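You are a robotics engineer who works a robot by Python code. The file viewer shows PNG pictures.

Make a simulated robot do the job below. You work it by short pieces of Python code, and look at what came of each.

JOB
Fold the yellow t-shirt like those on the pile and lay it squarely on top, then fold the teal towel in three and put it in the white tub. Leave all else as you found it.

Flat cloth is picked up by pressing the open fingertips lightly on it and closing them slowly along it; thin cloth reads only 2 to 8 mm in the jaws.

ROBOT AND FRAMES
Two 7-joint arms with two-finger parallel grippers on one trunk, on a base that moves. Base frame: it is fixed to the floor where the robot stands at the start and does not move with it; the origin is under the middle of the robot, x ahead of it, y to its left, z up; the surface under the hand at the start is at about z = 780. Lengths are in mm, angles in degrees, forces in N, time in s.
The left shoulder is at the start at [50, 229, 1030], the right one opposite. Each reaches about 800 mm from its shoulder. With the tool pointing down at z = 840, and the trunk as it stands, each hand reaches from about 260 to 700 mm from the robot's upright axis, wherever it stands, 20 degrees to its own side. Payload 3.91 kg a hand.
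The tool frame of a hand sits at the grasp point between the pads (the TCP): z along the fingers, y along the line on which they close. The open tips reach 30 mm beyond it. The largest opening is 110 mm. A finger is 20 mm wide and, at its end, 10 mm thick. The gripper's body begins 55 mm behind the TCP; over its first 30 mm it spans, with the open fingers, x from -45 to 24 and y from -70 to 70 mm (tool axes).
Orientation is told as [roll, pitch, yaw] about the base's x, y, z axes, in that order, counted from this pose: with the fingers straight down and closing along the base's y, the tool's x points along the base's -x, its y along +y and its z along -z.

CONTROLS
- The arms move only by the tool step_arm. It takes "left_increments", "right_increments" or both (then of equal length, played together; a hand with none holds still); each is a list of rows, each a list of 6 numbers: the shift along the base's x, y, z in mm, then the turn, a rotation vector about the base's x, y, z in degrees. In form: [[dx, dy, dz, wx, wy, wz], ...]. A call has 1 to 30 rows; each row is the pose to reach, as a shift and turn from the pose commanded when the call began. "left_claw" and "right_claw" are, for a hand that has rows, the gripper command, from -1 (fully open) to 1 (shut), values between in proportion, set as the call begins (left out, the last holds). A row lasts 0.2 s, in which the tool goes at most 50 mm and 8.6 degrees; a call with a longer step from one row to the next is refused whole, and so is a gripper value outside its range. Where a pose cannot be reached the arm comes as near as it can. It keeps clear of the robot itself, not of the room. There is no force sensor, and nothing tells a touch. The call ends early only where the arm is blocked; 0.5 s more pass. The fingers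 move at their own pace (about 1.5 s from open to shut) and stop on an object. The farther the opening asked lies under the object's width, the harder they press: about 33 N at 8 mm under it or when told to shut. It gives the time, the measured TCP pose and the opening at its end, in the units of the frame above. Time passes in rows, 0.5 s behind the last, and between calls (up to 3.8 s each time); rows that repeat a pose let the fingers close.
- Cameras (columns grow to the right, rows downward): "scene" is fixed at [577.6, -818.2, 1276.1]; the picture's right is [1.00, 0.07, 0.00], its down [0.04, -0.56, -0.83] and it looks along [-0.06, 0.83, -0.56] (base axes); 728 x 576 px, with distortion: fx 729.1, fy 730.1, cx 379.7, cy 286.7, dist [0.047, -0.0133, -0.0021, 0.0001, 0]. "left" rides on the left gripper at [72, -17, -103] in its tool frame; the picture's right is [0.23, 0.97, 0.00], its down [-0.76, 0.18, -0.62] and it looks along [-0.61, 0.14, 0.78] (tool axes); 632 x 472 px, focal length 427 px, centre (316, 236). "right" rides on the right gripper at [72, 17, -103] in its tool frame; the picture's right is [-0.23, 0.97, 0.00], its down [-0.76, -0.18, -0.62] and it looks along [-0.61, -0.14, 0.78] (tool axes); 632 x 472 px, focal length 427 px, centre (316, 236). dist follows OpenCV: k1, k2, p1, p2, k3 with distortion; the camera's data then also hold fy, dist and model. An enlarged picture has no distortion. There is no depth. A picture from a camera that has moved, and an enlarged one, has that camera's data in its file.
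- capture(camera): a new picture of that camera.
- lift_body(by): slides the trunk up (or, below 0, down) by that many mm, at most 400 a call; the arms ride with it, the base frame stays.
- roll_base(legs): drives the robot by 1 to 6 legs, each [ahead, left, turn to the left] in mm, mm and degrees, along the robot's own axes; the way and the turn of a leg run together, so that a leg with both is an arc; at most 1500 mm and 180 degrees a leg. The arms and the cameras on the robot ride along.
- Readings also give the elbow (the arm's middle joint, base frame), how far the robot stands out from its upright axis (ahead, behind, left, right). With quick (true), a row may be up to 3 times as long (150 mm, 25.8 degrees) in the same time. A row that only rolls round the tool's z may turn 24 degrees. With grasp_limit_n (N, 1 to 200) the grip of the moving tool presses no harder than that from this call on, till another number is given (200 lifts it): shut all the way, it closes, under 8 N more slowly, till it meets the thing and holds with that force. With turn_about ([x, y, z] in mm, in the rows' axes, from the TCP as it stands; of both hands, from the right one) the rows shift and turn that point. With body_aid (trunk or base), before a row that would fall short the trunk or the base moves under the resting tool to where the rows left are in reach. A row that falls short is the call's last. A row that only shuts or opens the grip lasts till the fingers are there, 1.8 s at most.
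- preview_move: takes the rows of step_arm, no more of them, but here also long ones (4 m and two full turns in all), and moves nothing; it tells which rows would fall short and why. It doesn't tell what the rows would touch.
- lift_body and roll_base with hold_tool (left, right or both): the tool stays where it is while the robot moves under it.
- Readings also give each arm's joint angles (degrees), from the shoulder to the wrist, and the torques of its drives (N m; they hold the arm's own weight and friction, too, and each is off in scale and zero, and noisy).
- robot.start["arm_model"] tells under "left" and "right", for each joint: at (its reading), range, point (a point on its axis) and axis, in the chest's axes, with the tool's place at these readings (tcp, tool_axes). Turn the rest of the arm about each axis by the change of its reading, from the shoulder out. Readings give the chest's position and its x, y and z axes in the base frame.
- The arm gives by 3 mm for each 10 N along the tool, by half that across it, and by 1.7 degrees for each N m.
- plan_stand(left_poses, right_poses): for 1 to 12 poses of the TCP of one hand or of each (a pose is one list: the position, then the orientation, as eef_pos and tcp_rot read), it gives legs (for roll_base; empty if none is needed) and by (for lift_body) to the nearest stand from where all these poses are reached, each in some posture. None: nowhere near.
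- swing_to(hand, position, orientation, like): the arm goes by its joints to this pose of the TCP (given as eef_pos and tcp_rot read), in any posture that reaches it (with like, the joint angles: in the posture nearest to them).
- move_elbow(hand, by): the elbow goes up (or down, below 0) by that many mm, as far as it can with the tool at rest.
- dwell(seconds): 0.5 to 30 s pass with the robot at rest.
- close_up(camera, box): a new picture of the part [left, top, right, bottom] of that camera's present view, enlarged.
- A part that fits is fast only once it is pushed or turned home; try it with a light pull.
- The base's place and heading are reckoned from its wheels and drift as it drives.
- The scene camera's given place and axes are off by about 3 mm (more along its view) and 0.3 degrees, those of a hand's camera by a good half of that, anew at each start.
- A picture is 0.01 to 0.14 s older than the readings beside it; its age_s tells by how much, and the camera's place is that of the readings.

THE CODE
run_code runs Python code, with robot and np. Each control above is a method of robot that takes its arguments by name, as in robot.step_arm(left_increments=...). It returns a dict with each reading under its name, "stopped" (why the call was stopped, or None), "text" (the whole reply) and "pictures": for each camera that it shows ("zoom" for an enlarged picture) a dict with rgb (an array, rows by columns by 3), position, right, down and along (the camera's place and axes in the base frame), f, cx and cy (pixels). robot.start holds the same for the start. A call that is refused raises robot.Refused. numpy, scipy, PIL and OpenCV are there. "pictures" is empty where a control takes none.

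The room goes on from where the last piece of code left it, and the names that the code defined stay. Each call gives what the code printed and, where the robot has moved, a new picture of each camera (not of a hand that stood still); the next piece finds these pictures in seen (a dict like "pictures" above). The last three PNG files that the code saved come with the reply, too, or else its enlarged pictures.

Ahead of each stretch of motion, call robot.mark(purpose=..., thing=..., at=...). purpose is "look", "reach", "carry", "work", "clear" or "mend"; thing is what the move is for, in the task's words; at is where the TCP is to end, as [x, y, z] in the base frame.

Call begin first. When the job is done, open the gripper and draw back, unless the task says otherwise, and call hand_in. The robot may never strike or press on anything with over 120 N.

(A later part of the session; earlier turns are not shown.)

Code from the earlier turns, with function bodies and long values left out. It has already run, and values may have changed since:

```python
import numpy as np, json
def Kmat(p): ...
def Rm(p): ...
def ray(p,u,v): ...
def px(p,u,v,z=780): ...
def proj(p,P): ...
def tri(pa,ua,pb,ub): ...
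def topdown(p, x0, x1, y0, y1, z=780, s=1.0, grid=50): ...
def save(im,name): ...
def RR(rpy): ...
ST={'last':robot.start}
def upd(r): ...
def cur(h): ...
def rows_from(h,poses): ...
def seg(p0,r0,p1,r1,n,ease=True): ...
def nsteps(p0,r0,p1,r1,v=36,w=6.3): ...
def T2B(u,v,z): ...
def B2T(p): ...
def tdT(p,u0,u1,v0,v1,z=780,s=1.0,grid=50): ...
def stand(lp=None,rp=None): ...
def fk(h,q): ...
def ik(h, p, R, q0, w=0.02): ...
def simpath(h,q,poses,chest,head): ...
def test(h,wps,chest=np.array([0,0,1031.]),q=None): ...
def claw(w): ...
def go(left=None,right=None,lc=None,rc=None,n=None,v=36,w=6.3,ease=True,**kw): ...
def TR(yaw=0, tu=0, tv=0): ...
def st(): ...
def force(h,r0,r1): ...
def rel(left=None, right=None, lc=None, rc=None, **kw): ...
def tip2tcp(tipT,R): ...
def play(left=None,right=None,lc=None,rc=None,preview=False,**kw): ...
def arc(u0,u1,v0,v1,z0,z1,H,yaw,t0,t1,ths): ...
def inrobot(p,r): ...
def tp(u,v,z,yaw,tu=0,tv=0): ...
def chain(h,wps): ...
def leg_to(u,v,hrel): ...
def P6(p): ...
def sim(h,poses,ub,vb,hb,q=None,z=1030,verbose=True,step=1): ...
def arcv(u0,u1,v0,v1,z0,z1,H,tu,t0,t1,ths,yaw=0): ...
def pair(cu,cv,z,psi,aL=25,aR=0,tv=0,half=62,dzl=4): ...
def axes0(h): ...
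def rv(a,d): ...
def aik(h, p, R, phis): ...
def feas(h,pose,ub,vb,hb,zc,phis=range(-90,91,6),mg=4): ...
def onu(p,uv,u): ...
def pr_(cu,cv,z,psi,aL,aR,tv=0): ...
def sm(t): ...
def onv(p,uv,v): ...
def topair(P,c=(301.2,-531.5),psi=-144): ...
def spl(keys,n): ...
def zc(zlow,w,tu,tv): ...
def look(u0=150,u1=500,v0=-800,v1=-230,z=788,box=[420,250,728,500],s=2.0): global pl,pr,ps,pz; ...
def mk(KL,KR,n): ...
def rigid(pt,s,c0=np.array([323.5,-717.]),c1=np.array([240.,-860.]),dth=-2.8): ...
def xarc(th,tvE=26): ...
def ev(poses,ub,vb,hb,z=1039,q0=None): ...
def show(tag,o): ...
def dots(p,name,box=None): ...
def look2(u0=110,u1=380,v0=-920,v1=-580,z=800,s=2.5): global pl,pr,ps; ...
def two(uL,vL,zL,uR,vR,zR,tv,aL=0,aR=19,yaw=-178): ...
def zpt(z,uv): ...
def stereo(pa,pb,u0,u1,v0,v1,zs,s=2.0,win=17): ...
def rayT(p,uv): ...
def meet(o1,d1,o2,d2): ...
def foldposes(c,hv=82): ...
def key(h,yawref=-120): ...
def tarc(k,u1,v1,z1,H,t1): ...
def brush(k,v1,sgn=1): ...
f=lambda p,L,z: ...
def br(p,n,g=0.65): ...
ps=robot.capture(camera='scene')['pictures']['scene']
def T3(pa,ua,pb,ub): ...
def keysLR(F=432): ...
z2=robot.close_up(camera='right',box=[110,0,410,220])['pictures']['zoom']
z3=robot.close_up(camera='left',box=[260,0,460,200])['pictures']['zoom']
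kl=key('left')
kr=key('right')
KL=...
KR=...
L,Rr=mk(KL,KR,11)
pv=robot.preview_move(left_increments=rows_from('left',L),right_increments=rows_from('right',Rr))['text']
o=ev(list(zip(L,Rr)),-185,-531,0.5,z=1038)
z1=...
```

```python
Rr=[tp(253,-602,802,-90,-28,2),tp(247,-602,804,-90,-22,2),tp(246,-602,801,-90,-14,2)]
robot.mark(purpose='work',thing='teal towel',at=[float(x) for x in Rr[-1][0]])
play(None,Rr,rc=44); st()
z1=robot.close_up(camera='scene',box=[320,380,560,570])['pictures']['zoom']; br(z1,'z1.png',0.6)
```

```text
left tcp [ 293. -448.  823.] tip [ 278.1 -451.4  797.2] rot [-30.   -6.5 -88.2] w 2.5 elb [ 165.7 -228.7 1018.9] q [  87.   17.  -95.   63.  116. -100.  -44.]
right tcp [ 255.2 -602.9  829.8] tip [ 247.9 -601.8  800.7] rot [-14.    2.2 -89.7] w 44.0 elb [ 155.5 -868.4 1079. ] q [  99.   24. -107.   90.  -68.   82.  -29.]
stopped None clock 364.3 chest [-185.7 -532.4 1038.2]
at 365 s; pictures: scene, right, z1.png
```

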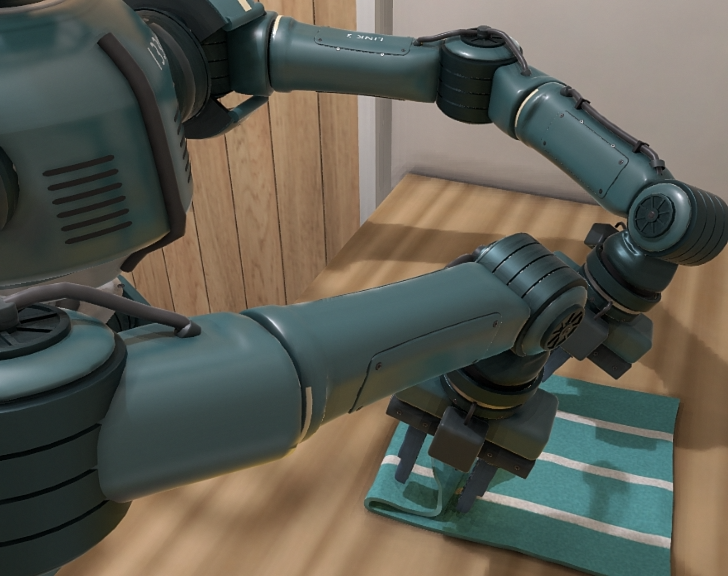

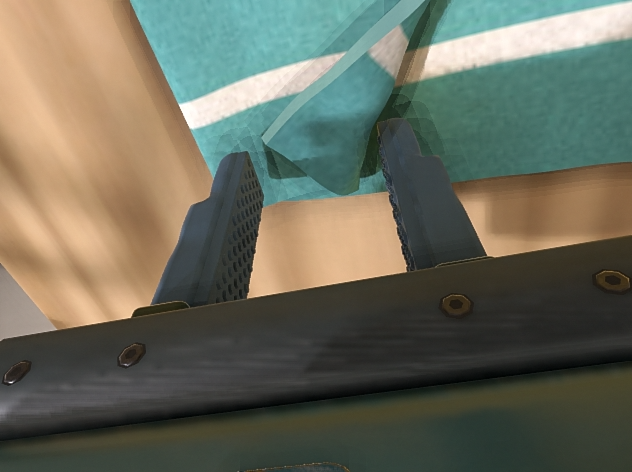

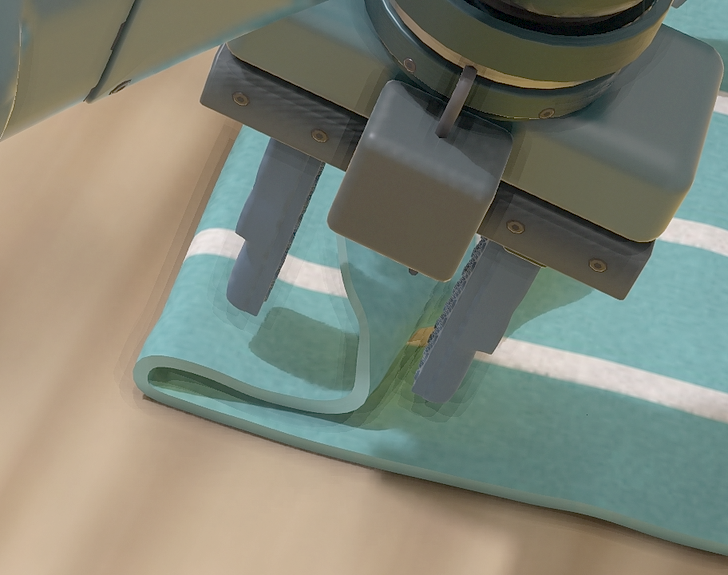

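```python
L=[tp(278+du,-452,z,-90,t,tv) for du,z,t,tv in [(2,797.5,-26,-7),(10,795.5,-18,-6),(20,793.5,-10,-5),(32,793,-4,-4),(46,793,-2,-3),(62,798,-2,-3)]]
Rr=[tp(u,-602,z,-90,t,tv) for u,z,t,tv in [(258,798,-9,2),(274,795,-5,1),(292,793.5,-3,0),(312,793,-2,0),(332,793,-2,0),(352,799,-2,0)]]
L2=[tp(368,-443,808,-90,-2,-2),tp(398,-433,811,-90,-3,-1),tp(416,-429,806,-90,-4,0)]
R2=[tp(378,-599,808,-90,-2,0),tp(405,-595,811,-90,-3,0),tp(423,-593,806,-90,-4,0)]
L3=[tp(416,-429,780.5,-90,-4,0)]; R3=[tp(423,-593,780.5,-90,-4,0)]
pv=robot.preview_move(left_increments=rows_from('left',L+L2+L3),right_increments=rows_from('right',Rr+R2+R3))['text']; print(pv)
o=ev(list(zip(L+L2+L3,Rr+R2+R3)),-185,-531,0.5,z=1038); show('fold',o)
if 'every row is in reach' in pv:
    robot.mark(purpose='work',thing='teal towel',at=[float(x) for x in Rr[-1][0]])
    play(L,Rr,lc=20,rc=50)
    robot.mark(purpose='reach',thing='teal towel',at=[float(x) for x in R3[-1][0]])
    play(L2,R2,lc=36,rc=36); st()
    look2(280,480,-660,-360,z=784.5,s=2.4)
    save(tdT(ps,150,480,-680,-350,z=788,s=2,grid=50),'td.png')
```

```text
every row is in reach
fold l err 0 j2 7..24 j4 42..83 j7 -56..-32 elbv -279..-192 | r err 0 j2 -0..25 j4 33..92 j7 -58..-25 elbv -868..-737
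left tcp [ 417.5 -427.3  837. ] tip [ 415.5 -427.5  807.1] rot [ -3.9  -0.3 -90. ] w 35.5 elb [ 170.3 -272.2 1045.9] q [ 91.   8. -97.  43.  98. -89. -56.]
right tcp [ 424.2 -595.   832.6] tip [ 422.1 -595.   802.7] rot [ -4.   -0.1 -90.3] w 35.7 elb [ 177.7 -740.2 1046.7] q [  93.    0. -106.   33.  -73.   87.  -58.]
stopped None clock 367.3 chest [-184.9 -531.8 1038.1]
at 367 s; pictures: scene, right, left, tl.png, tr.png, td.png
```

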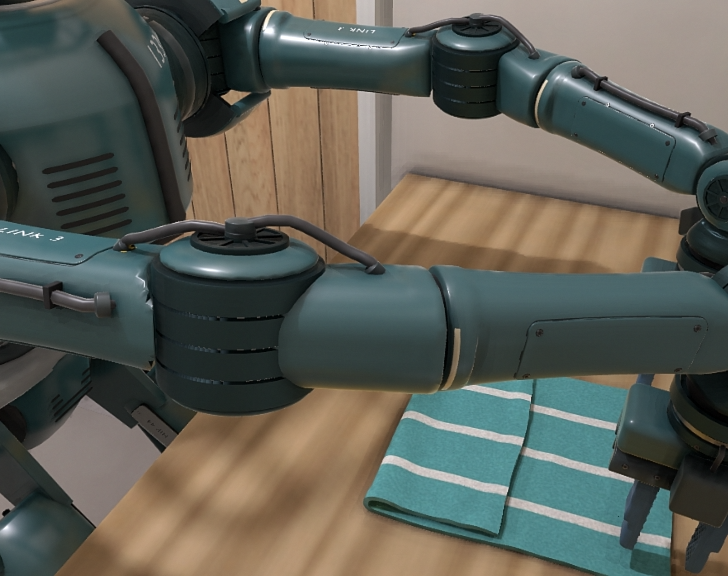

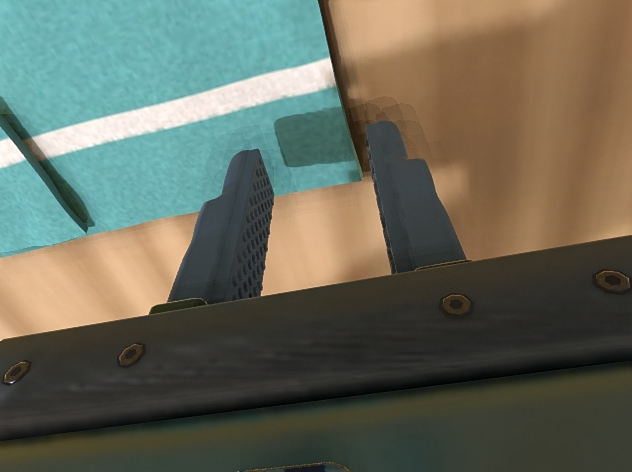

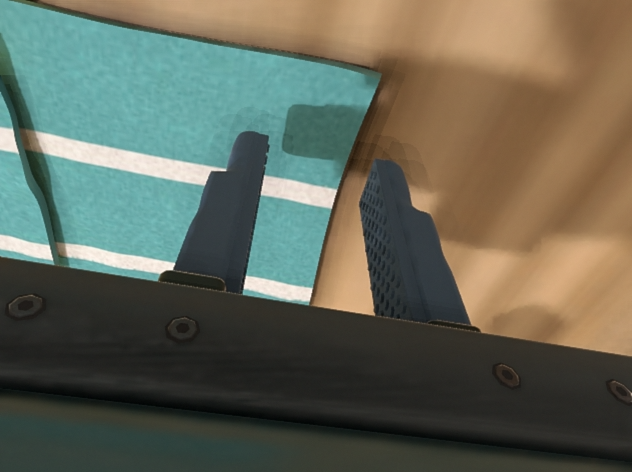

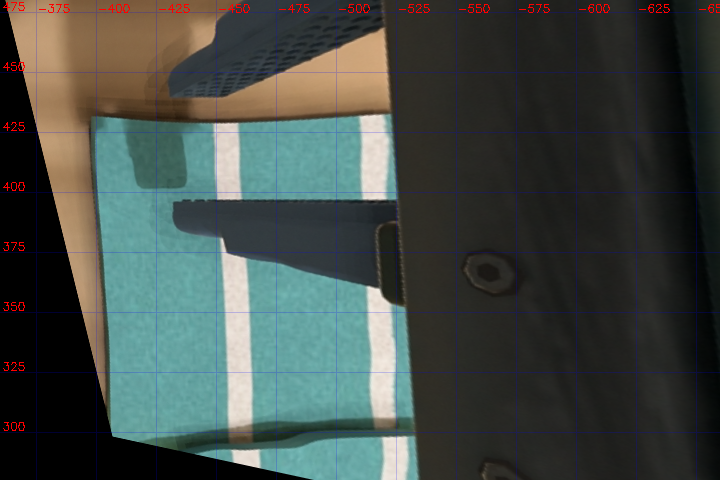

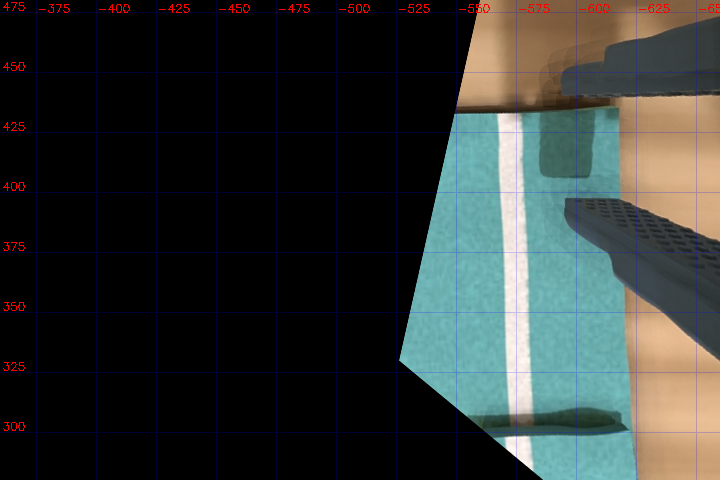

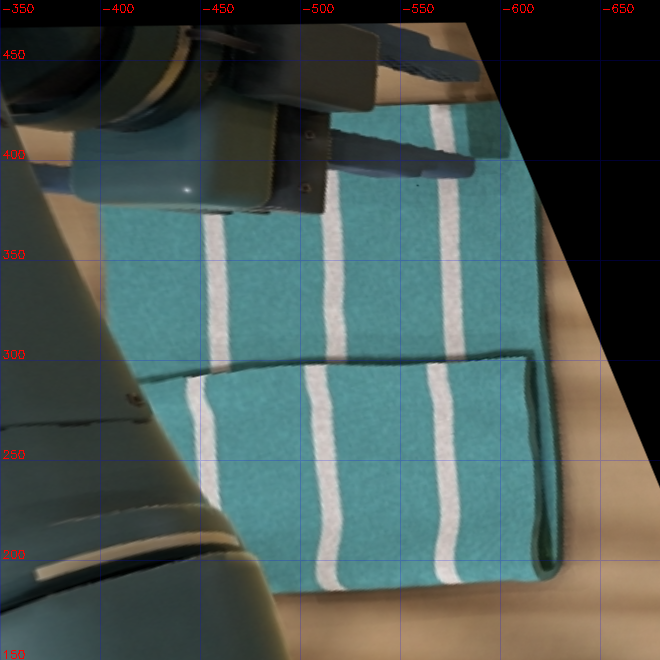

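```python
r0=ST['last']
L=[tp(417.5,-427,z,-90,-4,0) for z in (793,785,782)]; Rr=[tp(422,-591.5,z,-90,-4,0) for z in (792,785,782)]
robot.mark(purpose='reach',thing='teal towel (pinch far edge)',at=[float(x) for x in Rr[-1][0]])
ra=play(L,Rr); kl,kr=key('left'),key('right'); print(np.round(kl,1),np.round(kr,1),force('left',r0,ra),force('right',r0,ra))
dl=float(np.clip(780.5-kl[2],-3,0)); dr=float(np.clip(780.5-kr[2],-3,0))
r1=rel(left=[[-5.5,0,dl]],right=[[-5.5,0,dr]],lc=24,rc=24); print(force('left',r0,r1),force('right',r0,r1))
r2=rel(left=[[-5.5,0,0]],right=[[-5.5,0,0]],lc=13,rc=13)
r3=rel(left=[[-4,0,0.5],[-4,0,0.5]],right=[[-4,0,0.5],[-4,0,0.5]],lc=0,rc=0); st(); print(force('left',r0,r3),force('right',r0,r3))
```

```text
[ 417.3 -426.2  783.   -89.8   -4.     0.3] [ 423.  -591.   783.1  -89.7   -4.    -0.1] [-1.8  1.3  4.2] [-1.2 -0.8  0.5]
[0.2 1.6 8.7] [-2.  -1.5  4.6]
left tcp [ 404.8 -427.5  811.6] tip [ 402.9 -427.3  781.7] rot [ -3.6   0.5 -89.9] w 3.9 elb [ 169.8 -261.6 1038.2] q [  91.   11. -101.   50.   99.  -86.  -52.]
right tcp [ 410.1 -590.2  812.4] tip [ 408.1 -590.   782.5] rot [ -3.7   0.3 -89.8] w 4.2 elb [ 178.  -760.7 1042.4] q [  93.    4. -106.   43.  -74.   84.  -52.]
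stopped None clock 370.8 chest [-187.1 -531.2 1037.1]
[-1.   0.4 10.2] [ 0.4 -0.5  4.6]
at 371 s; pictures: scene, right, left
```

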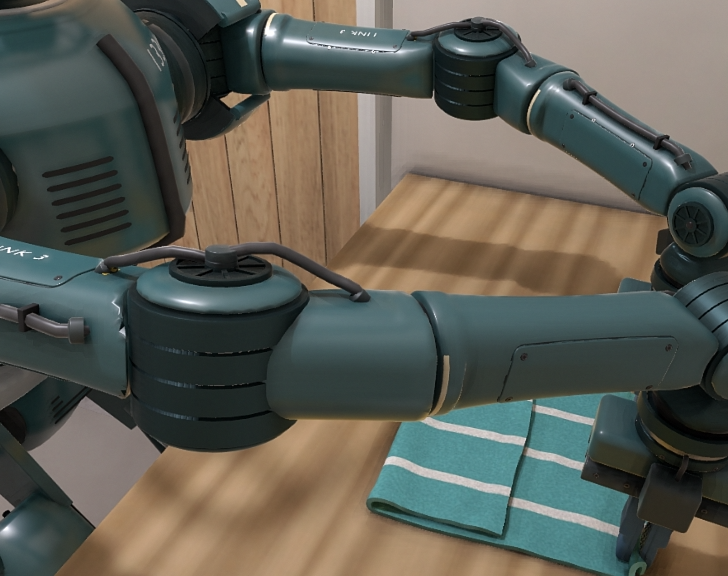

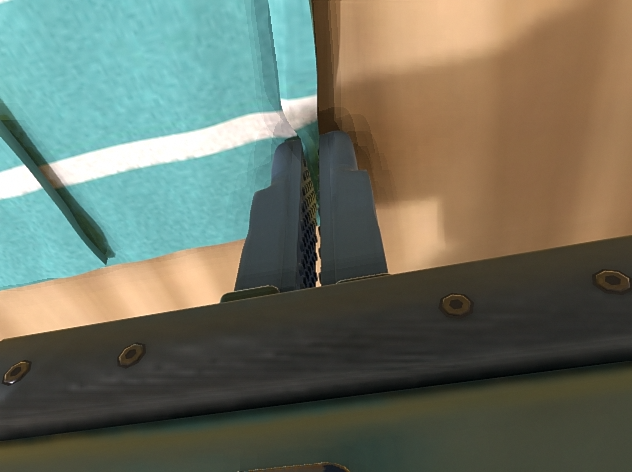

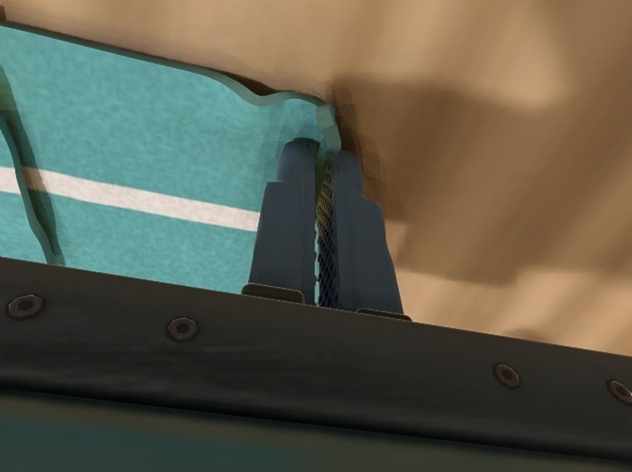

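```python
kl,kr=key('left'),key('right')
PL=tarc(kl,230,-439,805,69,30); PR=tarc(kr,238,-602.5,805,68,30)
show('p',ev(list(zip(PL,PR))[::2],-185.4,-531.7,0.5,z=1039))
t=robot.preview_move(left_increments=rows_from('left',PL),right_increments=rows_from('right',PR))['text']; print(t)
if t.startswith('every row'):
    robot.mark(purpose='work',thing='teal towel (fold the far third over)',at=[float(x) for x in PL[-1][0]])
    r=play(left=PL,right=PR); st(); look2(140,360,-660,-360,z=794,s=2.4)
    z1=robot.close_up(camera='scene',box=[320,380,560,570])['pictures']['zoom']; br(z1,'z1.png',0.6)
```

```text
p l err 0 j2 12..34 j4 53..130 j7 -51..13 elbv -253..-144 | r err 0 j2 5..28 j4 46..127 j7 -51..18 elbv -886..-765
every row is in reach
left tcp [ 214.1 -441.2  827. ] tip [ 228.8 -441.4  800.9] rot [ 29.4  -0.2 -90.5] w 3.6 elb [ 132.  -150.8 1076.4] q [ 100.   32. -110.  130.   57.  -78.   13.]
right tcp [ 221.4 -604.5  828.7] tip [ 236.2 -604.6  802.6] rot [ 29.5  -0.2 -90.2] w 3.8 elb [ 140.2 -872.1 1129.7] q [ 110.   25. -119.  127. -118.   70.   20.]
stopped None clock 373.5 chest [-186.  -532.4 1038. ]
at 374 s; pictures: scene, right, left, tl.png, tr.png, z1.png
```

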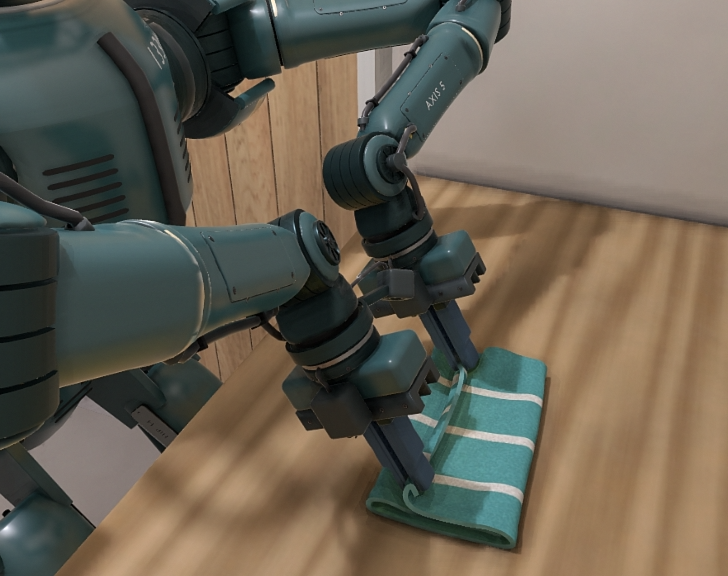

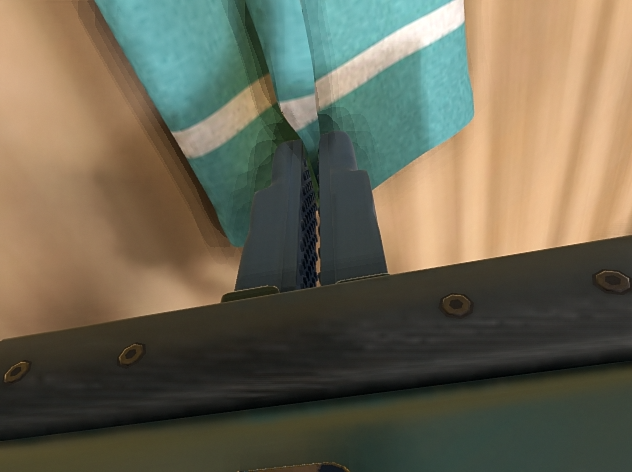

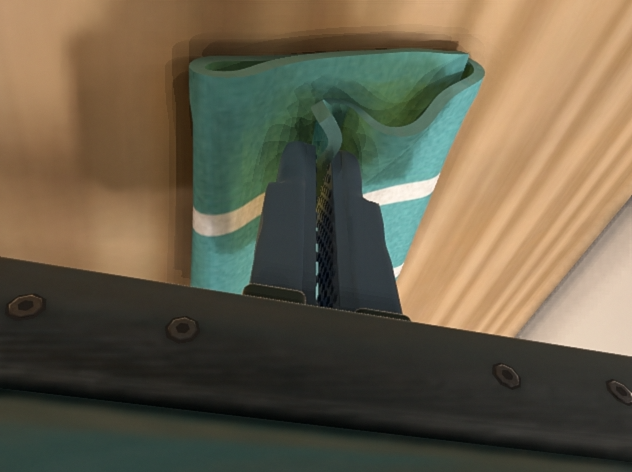

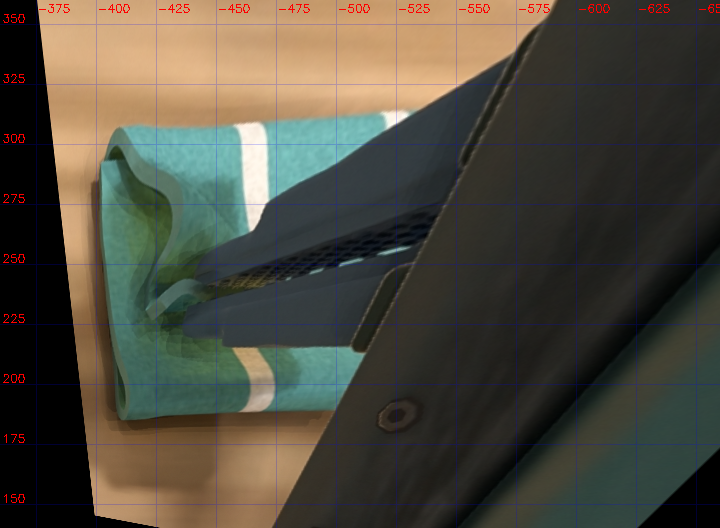

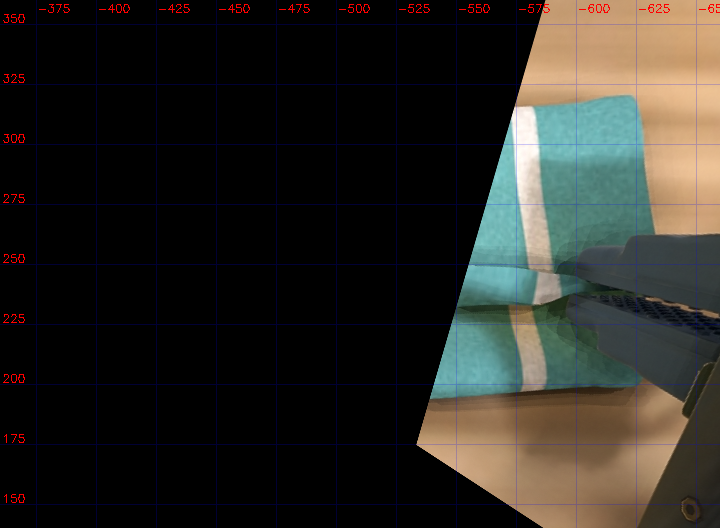

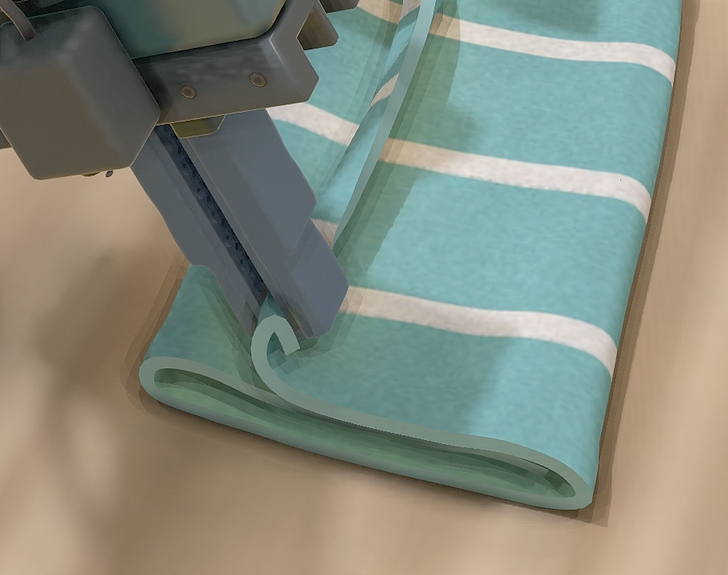

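```python
kl,kr=key('left'),key('right')
B=[(-1,807,26),(-8,807,18),(-18,806,10),(-30,806,4),(-44,807,2),(-54,818,3)]
L=[tp(kl[0]+du,kl[1],z-1,-90,t,0) for du,z,t in B]; Rr=[tp(kr[0]+du,kr[1],z-1,-90,t,0) for du,z,t in B]
t=robot.preview_move(left_increments=rows_from('left',L),right_increments=rows_from('right',Rr))['text']; print(t)
if t.startswith('every row'):
    robot.mark(purpose='work',thing='teal towel (stroke the edge flat)',at=[float(x) for x in L[-1][0]])
    r=play(L,Rr,lc=20,rc=20); st(); look2(140,360,-660,-360,z=796,s=2.4)
    z1=robot.close_up(camera='scene',box=[320,330,600,570])['pictures']['zoom']; br(z1,'z1.png',0.6)
```

```text
every row is in reach
left tcp [ 172.9 -440.8  849.5] tip [ 174.5 -440.6  819.5] rot [  3.2   0.4 -89.6] w 19.5 elb [ 127.6 -147.3 1087.6] q [ 102.   33. -102.  122.   92.  -80.   -2.]
right tcp [ 181.5 -604.8  848.1] tip [ 183.2 -604.6  818.2] rot [  3.3   0.3 -89.7] w 20.1 elb [ 134.5 -889.5 1134. ] q [ 111.   28. -112.  120.  -83.   70.   -3.]
stopped None clock 375.4 chest [-186.  -531.6 1038.8]
at 375 s; pictures: scene, right, left, tl.png, tr.png, z1.png
```

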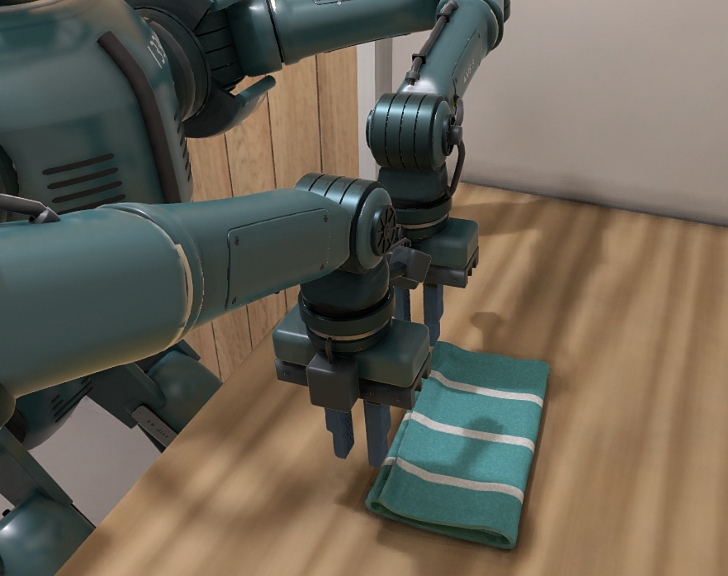

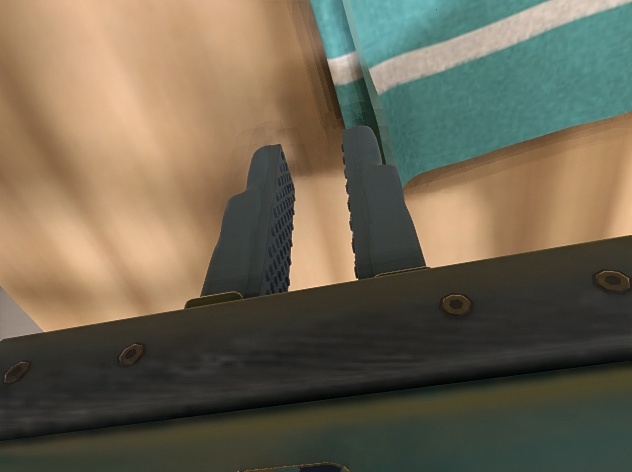

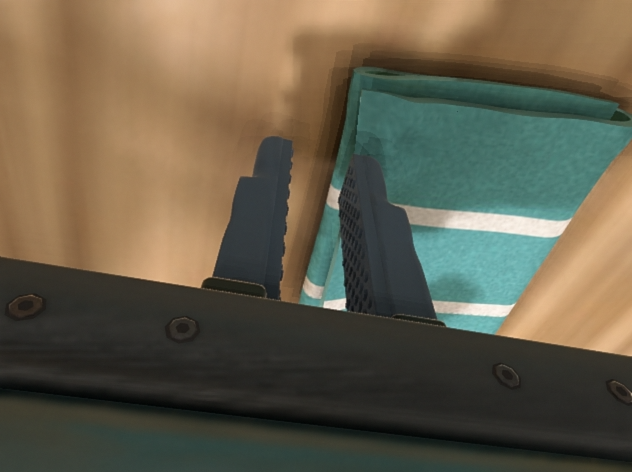

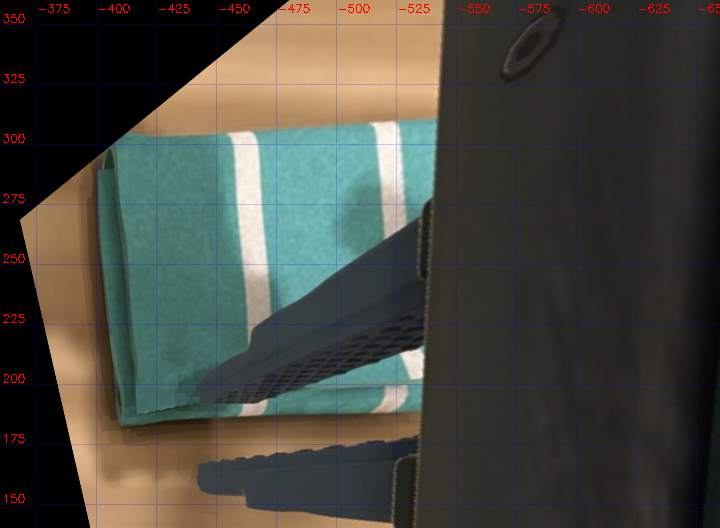

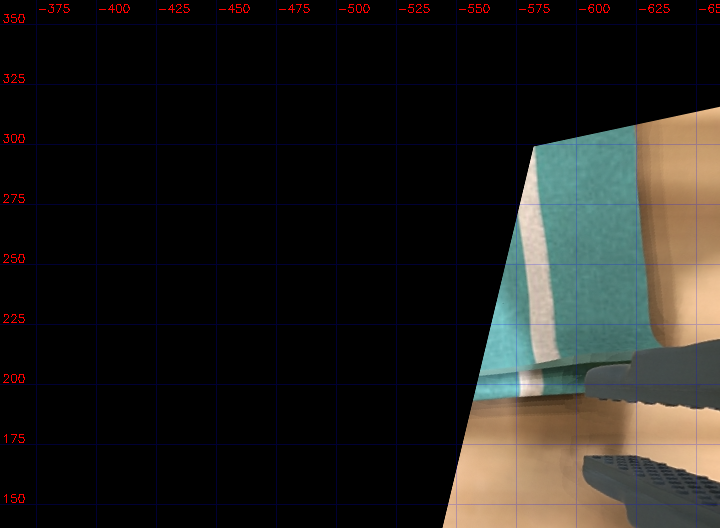

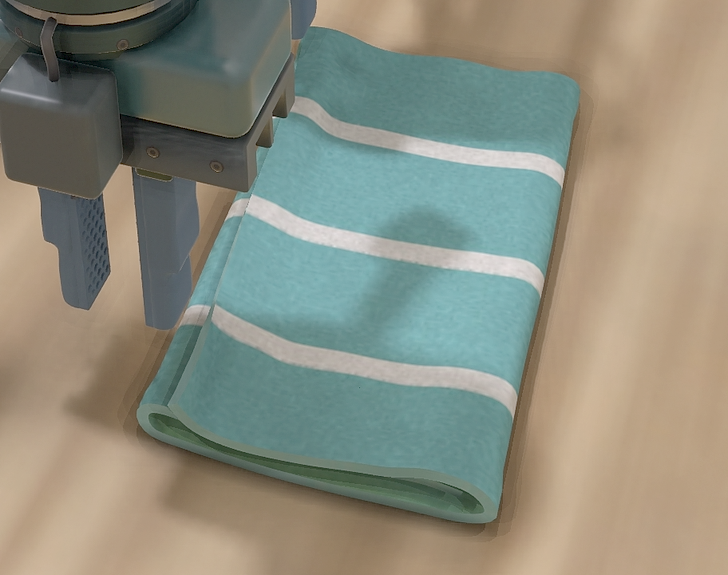

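```python
def seq(tvL,tvR,tuT=30,vc=-963,hs=75):
    KL=[(0,176,-441,819,-90,3,0),(0.08,203,-446,786,-90,10,tvL),(0.2,260,-450,880,-90,14,tvL),(0.35,400,-530,950,-90,22,tvL),(0.5,490,-690,965,-90,28,tvL),(0.7,545,vc+hs,930,-90,tuT,tvL),(0.8,550,vc+hs,880,-90,tuT,tvL),(0.9,486,vc+hs,800,-90,tuT,tvL),(1,466,vc+hs,810,-90,tuT-15,tvL)]
    KR=[(0,183,-604,819,-90,3,0),(0.08,212,-596,786,-90,10,tvR),(0.2,266,-600,880,-90,14,tvR),(0.35,402,-680,950,-90,22,tvR),(0.5,490,-840,965,-90,28,tvR),(0.7,545,vc-hs,930,-90,tuT,tvR),(0.8,550,vc-hs,880,-90,tuT,tvR),(0.9,486,vc-hs,800,-90,tuT,tvR),(1,466,vc-hs,810,-90,tuT-15,tvR)]
    return list(zip(*mk(KL,KR,25)))
import time; t0=time.time()
show('base',ev(seq(-20,-12),-166,-705,-12,z=1039)); print(time.time()-t0)
for (ub,vb,hb) in [(-166,-705,-12),(-166,-735,-12),(-145,-705,-10),(-145,-735,-10),(-175,-700,-22),(-175,-740,-22)]:
    for tv in [(-20,-12),(-12,-6)]:
        show(str((ub,vb,hb,tv)),ev(seq(*tv),ub,vb,hb,z=1039))
```

```text
base l err 0 j2 -10..105 j4 21..139 j7 -49..-14 elbv -625..-181 | r err 7 j2 -23..24 j4 17..77 j7 -84..-2 elbv -1106..-859
8.126201391220093
(-166, -705, -12, (-20, -12)) l err 0 j2 -10..105 j4 21..139 j7 -49..-14 elbv -625..-181 | r err 7 j2 -23..24 j4 17..77 j7 -84..-2 elbv -1106..-859
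(-166, -705, -12, (-12, -6)) l err 5 j2 -19..100 j4 8..140 j7 -50..-17 elbv -668..-182 | r err 0 j2 -23..25 j4 11..81 j7 -91..-2 elbv -1112..-861
(-166, -735, -12, (-20, -12)) l err 0 j2 0..109 j4 37..136 j7 -57..-12 elbv -604..-211 | r err 20 j2 -23..21 j4 21..77 j7 -79..-3 elbv -1123..-889
(-166, -735, -12, (-12, -6)) l err 0 j2 -9..106 j4 24..138 j7 -48..-14 elbv -649..-211 | r err 10 j2 -23..24 j4 19..76 j7 -83..-3 elbv -1134..-888
(-145, -705, -10, (-20, -12)) l err 0 j2 -8..105 j4 32..141 j7 -48..-10 elbv -601..-178 | r err 0 j2 -23..32 j4 44..84 j7 -70..3 elbv -1131..-850
(-145, -705, -10, (-12, -6)) l err 1 j2 -22..100 j4 8..143 j7 -49..-13 elbv -669..-178 | r err 0 j2 -22..32 j4 43..87 j7 -73..4 elbv -1131..-855
(-145, -735, -10, (-20, -12)) l err 0 j2 0..110 j4 44..139 j7 -56..-8 elbv -589..-208 | r err 13 j2 -23..29 j4 45..79 j7 -66..1 elbv -1147..-878
(-145, -735, -10, (-12, -6)) l err 0 j2 -7..106 j4 33..141 j7 -47..-11 elbv -627..-208 | r err 3 j2 -23..31 j4 45..80 j7 -70..3 elbv -1158..-879
(-175, -700, -22, (-20, -12)) l err 0 j2 12..124 j4 46..142 j7 -54..-6 elbv -579..-199 | r err 31 j2 -23..-12 j4 2..80 j7 -92..-10 elbv -963..-902
(-175, -700, -22, (-12, -6)) l err 0 j2 5..119 j4 37..144 j7 -44..-9 elbv -615..-198 | r err 27 j2 -23..-11 j4 2..80 j7 -96..-10 elbv -973..-902
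(-175, -740, -22, (-20, -12)) l err 0 j2 21..129 j4 57..138 j7 -64..-6 elbv -573..-239 | r err 49 j2 -23..-16 j4 2..81 j7 -88..-9 elbv -983..-942
(-175, -740, -22, (-12, -6)) l err 0 j2 15..126 j4 50..140 j7 -55..-7 elbv -604..-239 | r err 39 j2 -23..-14 j4 2..81 j7 -92..-9 elbv -993..-942
at 375 s; pictures: none, as the robot has not moved
```

```python
def seq2(tvL,tvR,ub,vb,hb,vc=-963,hs=75,R=560):
    # ride-along start pose: centre R ahead of base
    c=np.array([ub,vb])+R*np.array([np.cos(np.radians(hb)),np.sin(np.radians(hb))]); n=np.array([-np.sin(np.radians(hb)),np.cos(np.radians(hb))])
    a=c+hs*n; b=c-hs*n
    KL=[(0,a[0],a[1],975,-90+hb,28,tvL),(0.4,535,vc+hs,935,-90,38,tvL),(0.6,540,vc+hs,880,-90,38,tvL),(0.85,480,vc+hs,800,-90,28,tvL),(1,462,vc+hs,810,-90,15,tvL)]
    KR=[(0,b[0],b[1],975,-90+hb,28,tvR),(0.4,535,vc-hs,935,-90,38,tvR),(0.6,540,vc-hs,880,-90,38,tvR),(0.85,480,vc-hs,800,-90,28,tvR),(1,462,vc-hs,810,-90,15,tvR)]
    return [(tp(*KL[0][1:]),tp(*KR[0][1:]))]+list(zip(*mk(KL,KR,8)))
for (ub,vb,hb) in [(-166,-700,-12),(-166,-740,-12),(-168,-720,-17),(-168,-760,-17),(-172,-720,-22),(-172,-760,-22),(-172,-800,-22),(-178,-760,-27)]:
    for tv in [(-6,0),(-14,-8)]:
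        show(str((ub,vb,hb,tv)),ev(seq2(*tv,ub,vb,hb),ub,vb,hb,z=1039))
```

```text
(-166, -700, -12, (-6, 0)) l err 0 j2 -18..25 j4 19..92 j7 -40..-22 elbv -657..-431 | r err 0 j2 19..27 j4 45..93 j7 -77..-24 elbv -1112..-1080
(-166, -700, -12, (-14, -8)) l err 0 j2 -7..30 j4 36..96 j7 -33..-19 elbv -605..-404 | r err 0 j2 17..24 j4 47..92 j7 -71..-21 elbv -1095..-1069
(-166, -740, -12, (-6, 0)) l err 0 j2 -4..25 j4 42..92 j7 -31..-18 elbv -628..-471 | r err 0 j2 17..27 j4 48..93 j7 -71..-24 elbv -1147..-1108
(-166, -740, -12, (-14, -8)) l err 0 j2 3..30 j4 50..96 j7 -29..-15 elbv -593..-444 | r err 0 j2 14..22 j4 49..92 j7 -66..-21 elbv -1124..-1093
(-168, -720, -17, (-6, 0)) l err 0 j2 1..23 j4 46..91 j7 -27..-14 elbv -617..-494 | r err 0 j2 6..28 j4 31..93 j7 -82..-25 elbv -1151..-1057
(-168, -720, -17, (-14, -8)) l err 0 j2 8..29 j4 54..96 j7 -25..-11 elbv -583..-465 | r err 0 j2 4..24 j4 34..93 j7 -76..-21 elbv -1131..-1047
(-168, -760, -17, (-6, 0)) l err 0 j2 10..23 j4 57..91 j7 -24..-12 elbv -610..-534 | r err 0 j2 4..28 j4 35..93 j7 -76..-25 elbv -1191..-1086
(-168, -760, -17, (-14, -8)) l err 0 j2 16..29 j4 64..96 j7 -24..-10 elbv -580..-505 | r err 0 j2 1..24 j4 36..93 j7 -71..-21 elbv -1171..-1071
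(-172, -720, -22, (-6, 0)) l err 0 j2 11..22 j4 55..90 j7 -23..-10 elbv -606..-539 | r err 6 j2 -10..30 j4 8..93 j7 -95..-26 elbv -1171..-994
(-172, -720, -22, (-14, -8)) l err 0 j2 17..27 j4 62..96 j7 -21..-8 elbv -574..-510 | r err 4 j2 -13..26 j4 7..94 j7 -90..-22 elbv -1153..-980
(-172, -760, -22, (-6, 0)) l err 0 j2 19..22 j4 65..90 j7 -22..-8 elbv -602..-579 | r err 4 j2 -14..30 j4 8..93 j7 -91..-26 elbv -1211..-1015
(-172, -760, -22, (-14, -8)) l err 0 j2 24..27 j4 70..96 j7 -21..-7 elbv -573..-550 | r err 3 j2 -17..26 j4 7..94 j7 -86..-22 elbv -1193..-1000
(-172, -800, -22, (-6, 0)) l err 0 j2 22..28 j4 72..90 j7 -22..-8 elbv -619..-593 | r err 3 j2 -18..30 j4 7..93 j7 -87..-26 elbv -1251..-1035
(-172, -800, -22, (-14, -8)) l err 0 j2 27..33 j4 77..96 j7 -21..-7 elbv -590..-564 | r err 3 j2 -21..26 j4 7..94 j7 -82..-22 elbv -1233..-1020
(-178, -760, -27, (-6, 0)) l err 0 j2 20..29 j4 70..89 j7 -22..-6 elbv -625..-589 | r err 19 j2 -19..31 j4 7..93 j7 -91..-28 elbv -1225..-1011
(-178, -760, -27, (-14, -8)) l err 0 j2 26..34 j4 75..95 j7 -20..-4 elbv -596..-559 | r err 18 j2 -21..27 j4 7..94 j7 -86..-22 elbv -1211..-997
at 375 s; pictures: none, as the robot has not moved
```

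```python
print({k:v for k,v in ST['last'].items() if 'stand' in k or 'ahead' in k or 'head' in k})
def ride(k,b0,b1):
    d=np.radians(b1[2]-b0[2]); Rm=np.array([[np.cos(d),-np.sin(d)],[np.sin(d),np.cos(d)]])
    p=Rm@(np.array(k[:2])-b0[:2])+b1[:2]; t=Rm@np.array(k[4:6])
    return (p[0],p[1],k[2],k[3]+b1[2]-b0[2],t[0],t[1])
b0=np.array([-185.4,-531.7,0.5])
KL=[(0,176,-441,819,-90,3,0),(0.15,203,-446,786,-86.5,10,-6),(0.4,250,-443,870,-86.5,14,-6),(0.7,340,-441,940,-86.5,22,-6),(1,432,-440,972,-86.5,30,-6)]
KR=[(0,183,-604,819,-90,3,0),(0.15,213,-596,786,-86.5,10,0),(0.4,260,-593,870,-86.5,14,0),(0.7,350,-591,940,-86.5,22,0),(1,442,-590,972,-86.5,30,0)]
o=ev(list(zip(*mk(KL,KR,10))),*b0,z=1039); show('lift',o)
q0={h:o[h]['q'] for h in o}
def tubpart(b1,vc=-963,hs=75,tvL=-6,tvR=0,sl=None,sr=None):
    a=ride(KL[-1][1:],b0,b1) if sl is None else sl; b=ride(KR[-1][1:],b0,b1) if sr is None else sr
    TL=[(0,)+tuple(a),(0.4,537,vc+hs,935,-91,38,tvL),(0.6,542,vc+hs,880,-91,38,tvL),(0.85,482,vc+hs,800,-91,28,tvL),(1,464,vc+hs,810,-91,15,tvL)]
    TRr=[(0,)+tuple(b),(0.4,533,vc-hs,935,-91,38,tvR),(0.6,538,vc-hs,880,-91,38,tvR),(0.85,478,vc-hs,800,-91,28,tvR),(1,460,vc-hs,810,-91,15,tvR)]
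    return [(tp(*a),tp(*b))]+list(zip(*mk(TL,TRr,8))),a,b
for b1 in [(-172,-690,-17),(-172,-710,-17),(-170,-700,-15),(-174,-690,-19)]:
    P,a,b=tubpart(np.array(b1,float)); print(np.round(a),np.round(b))
    show(str(b1),ev(P,*b1,z=1039,q0=q0))
```

```text
{'robot x, y, heading': [208.9, -212.7, -17.7], 'stands out': [420.0, 295.0, 445.0, 425.0]}
lift l err 0 j2 25..37 j4 81..123 j7 -29..1 elbv -185..-131 | r err 0 j2 16..26 j4 74..118 j7 -34..-1 elbv -875..-824
[ 444. -788.  972. -104.   27.  -15.] [ 409. -934.  972. -104.   29.   -9.]
(-172, -690, -17) l err 0 j2 -9..25 j4 29..81 j7 -35..-21 elbv -637..-455 | r err 0 j2 5..16 j4 24..74 j7 -88..-34 elbv -1074..-1023
[ 444. -808.  972. -104.   27.  -15.] [ 409. -954.  972. -104.   29.   -9.]
(-172, -710, -17) l err 0 j2 -2..25 j4 39..81 j7 -31..-18 elbv -625..-475 | r err 0 j2 5..16 j4 28..74 j7 -84..-34 elbv -1089..-1043
[ 449. -777.  972. -102.   27.  -14.] [ 419. -924.  972. -102.   29.   -8.]
(-170, -700, -15) l err 0 j2 -10..25 j4 28..81 j7 -36..-22 elbv -640..-451 | r err 0 j2 12..20 j4 35..74 j7 -81..-34 elbv -1094..-1057
[ 439. -810.  972. -106.   26.  -16.] [ 398. -954.  972. -106.   28.  -10.]
(-174, -690, -19) l err 0 j2 -4..25 j4 34..81 j7 -32..-18 elbv -627..-470 | r err 2 j2 -5..16 j4 8..74 j7 -98..-34 elbv -1075..-981
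at 375 s; pictures: none, as the robot has not moved
```

```python
r0=ST['last']
L=[tp(188,-443,821,-88,7,-3),tp(201,-446,818,-86.5,10.5,-6),tp(204,-446,806,-86.5,10.5,-6),tp(204,-446,794,-86.5,10.5,-6),tp(204,-446,787,-86.5,10.5,-6)]
Rr=[tp(197,-600,821,-88,7,0),tp(210,-597,818,-86.5,10.5,0),tp(213.5,-597,806,-86.5,10.5,0),tp(213.5,-597,794,-86.5,10.5,0),tp(213.5,-597,786.5,-86.5,10.5,0)]
t=robot.preview_move(left_increments=rows_from('left',L),right_increments=rows_from('right',Rr))['text']; print(t)
if t.startswith('every row'):
    robot.mark(purpose='reach',thing='teal towel (pinch all three layers with both hands)',at=[float(x) for x in Rr[-1][0]])
    ra=play(L,Rr,lc=46,rc=46); st(); print(force('left',r0,ra),force('right',r0,ra))
    z1=robot.close_up(camera='scene',box=[320,330,600,570])['pictures']['zoom']; br(z1,'z1.png',0.6)
```

```text
every row is in reach
left tcp [ 198.5 -441.1  817.1] tip [ 204.1 -444.3  787.8] rot [ 10.4  -6.9 -87.2] w 45.7 elb [ 123.8 -129.3 1061.6] q [  96.   37. -104.  123.   78.  -71.    2.]
right tcp [ 208.7 -596.6  816.7] tip [ 214.1 -596.6  787.2] rot [ 10.5  -0.7 -86.8] w 46.0 elb [ 143.8 -870.9 1117.5] q [ 108.   25. -116.  118.  -95.   67.   -1.]
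stopped None clock 376.7 chest [-186.2 -531.5 1039. ]
[0.8 1.7 5.9] [0.7 0.5 0.6]
at 377 s; pictures: scene, right, left, z1.png
```

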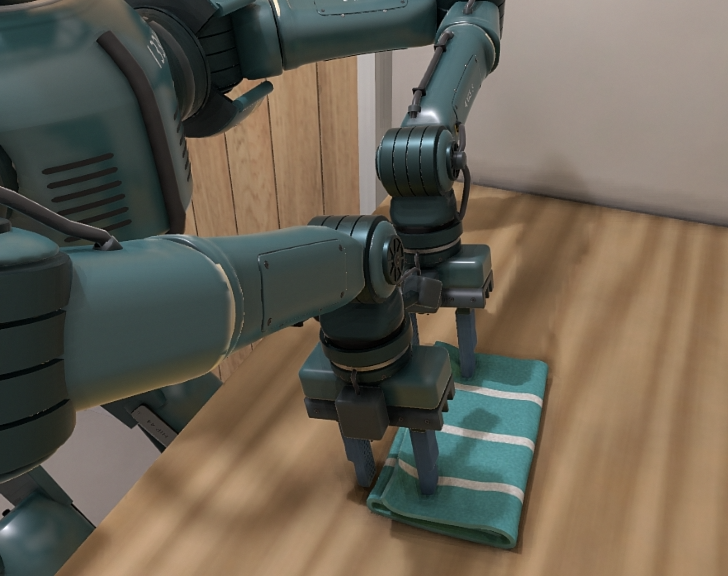

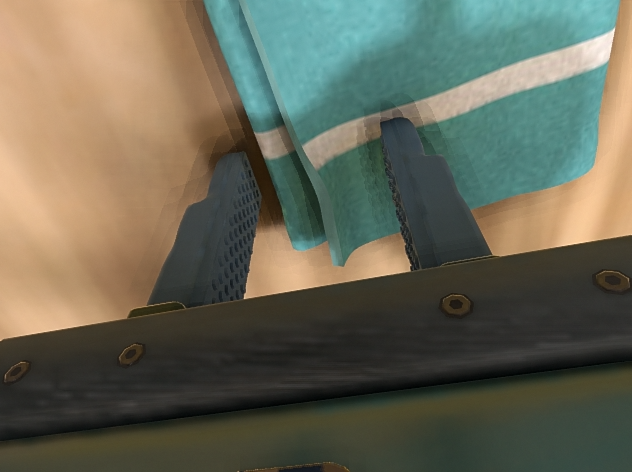

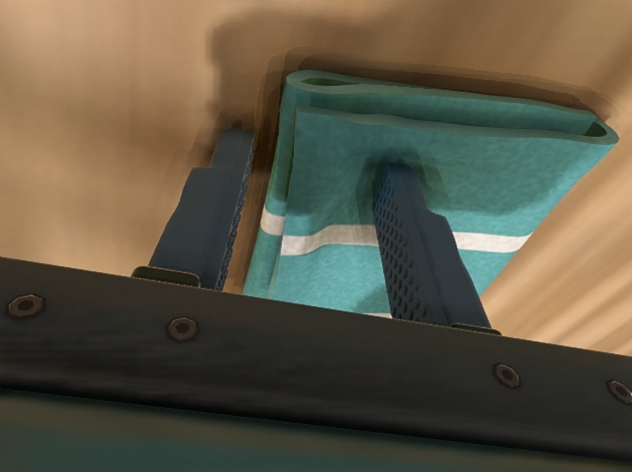

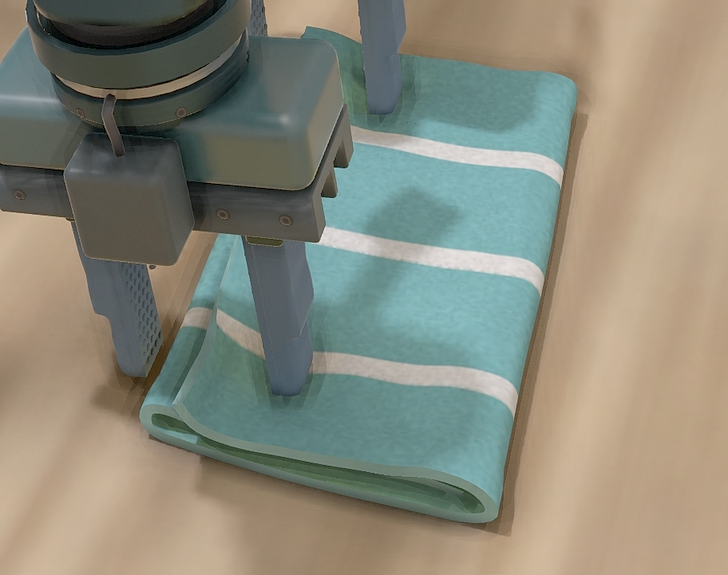

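```python
r1=rel(left=[[6.5,0.4,-1.5]],right=[[6.5,0.4,-2]],lc=32,rc=32); print(force('left',r0,r1),force('right',r0,r1))
r2=rel(left=[[6.5,0.4,0]],right=[[6.5,0.4,0]],lc=18,rc=18); print(force('left',r0,r2),force('right',r0,r2))
r3=rel(left=[[5.5,0.3,1],[5.5,0.3,1.5]],right=[[5.5,0.3,1],[5.5,0.3,1.5]],lc=0,rc=0); st(); print(force('left',r0,r3),force('right',r0,r3))
z1=robot.close_up(camera='scene',box=[340,400,560,570])['pictures']['zoom']; br(z1,'z1.png',0.6)
```

```text
[-1.1 -1.6  6.3] [1.3 1.1 1. ]
[-0.3 -1.4  6. ] [0.8 1.4 3.1]
left tcp [ 216.4 -440.1  818.2] tip [ 222.2 -443.4  788.9] rot [ 10.7  -7.  -87.2] w 8.4 elb [ 120.6 -129.5 1064.1] q [  96.   37. -104.  120.   79.  -71.   -2.]
right tcp [ 226.3 -594.9  818.3] tip [ 231.8 -595.   788.8] rot [ 10.6  -0.7 -86.9] w 8.9 elb [ 145.1 -868.4 1113. ] q [ 107.   24. -115.  114.  -94.   67.   -4.]
stopped None clock 379.4 chest [-186.2 -531.3 1039.2]
[-1.3 -2.4  7.2] [0.6 1.8 4.1]
at 379 s; pictures: scene, right, left, z1.png
```

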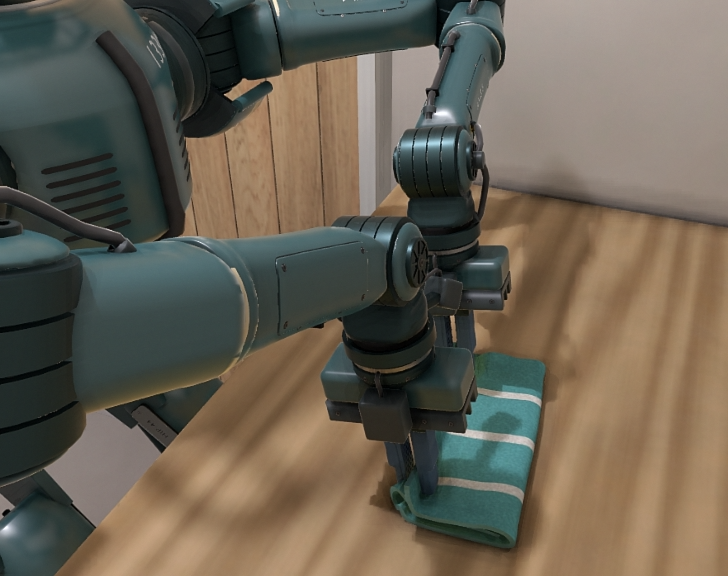

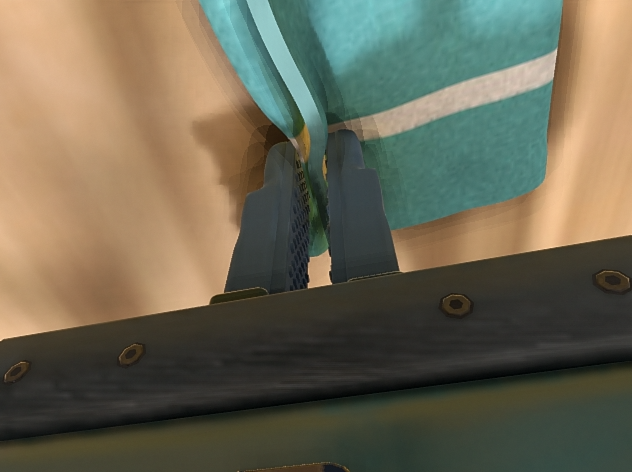

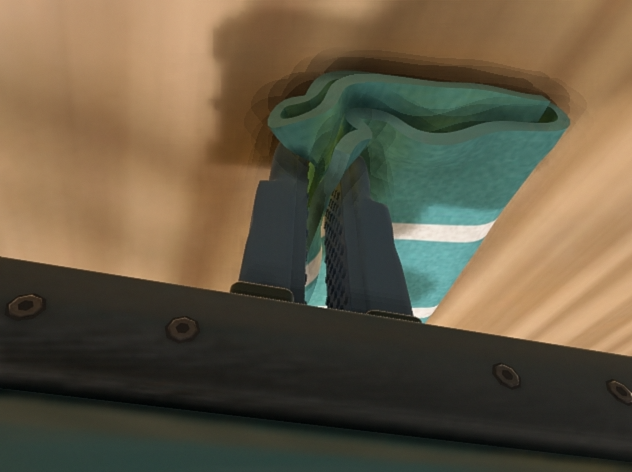

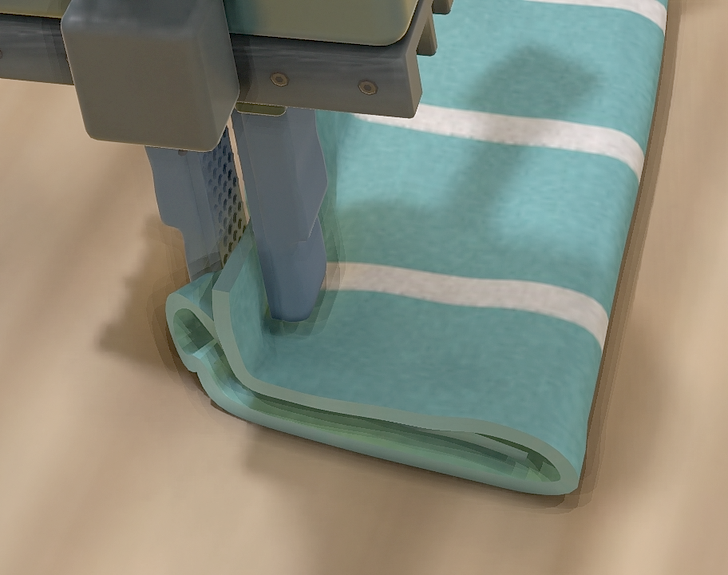

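```python
kl,kr=key('left'),key('right')
def mkK(k,dv):
    return [(0,)+k,(0.2,k[0]+5,k[1]+0.3,826,k[3],k[4]+1,k[5]),(0.38,k[0]+24,k[1]+1,866,k[3],k[4]+3,k[5]),(0.54,k[0]+58,k[1]+1,902,k[3],k[4]+7,k[5]),(0.76,k[0]+125,k[1]+1,947,k[3],k[4]+13,k[5]),(1,k[0]+208,k[1]+1,972,k[3],30,k[5])]
KL,KR=mkK(kl,0),mkK(kr,0)
L,Rr=mk(KL,KR,14)
t=robot.preview_move(left_increments=rows_from('left',L),right_increments=rows_from('right',Rr))['text']; print(t)
if t.startswith('every row'):
    robot.mark(purpose='carry',thing='teal towel (to the white tub)',at=[float(x) for x in tp(478,-1038,800,-91,28,0)[0]])
    play(L,Rr); st()
```

```text
every row is in reach
left tcp [ 413.7 -438.7  994.5] tip [ 428.4 -441.7  968.6] rot [ 29.3  -7.4 -88.7] w 7.8 elb [ 135.5 -186.6 1127.1] q [109.  25. -96.  81.  85. -73. -29.]
right tcp [ 424.7 -595.1  994. ] tip [ 439.7 -595.2  968. ] rot [ 29.9  -1.9 -87.1] w 7.8 elb [ 142.2 -828.9 1164.3] q [ 115.   17. -107.   75.  -90.   71.  -34.]
stopped None clock 382.7 chest [-185.5 -531.9 1037.4]
at 383 s; pictures: scene, right, left
```

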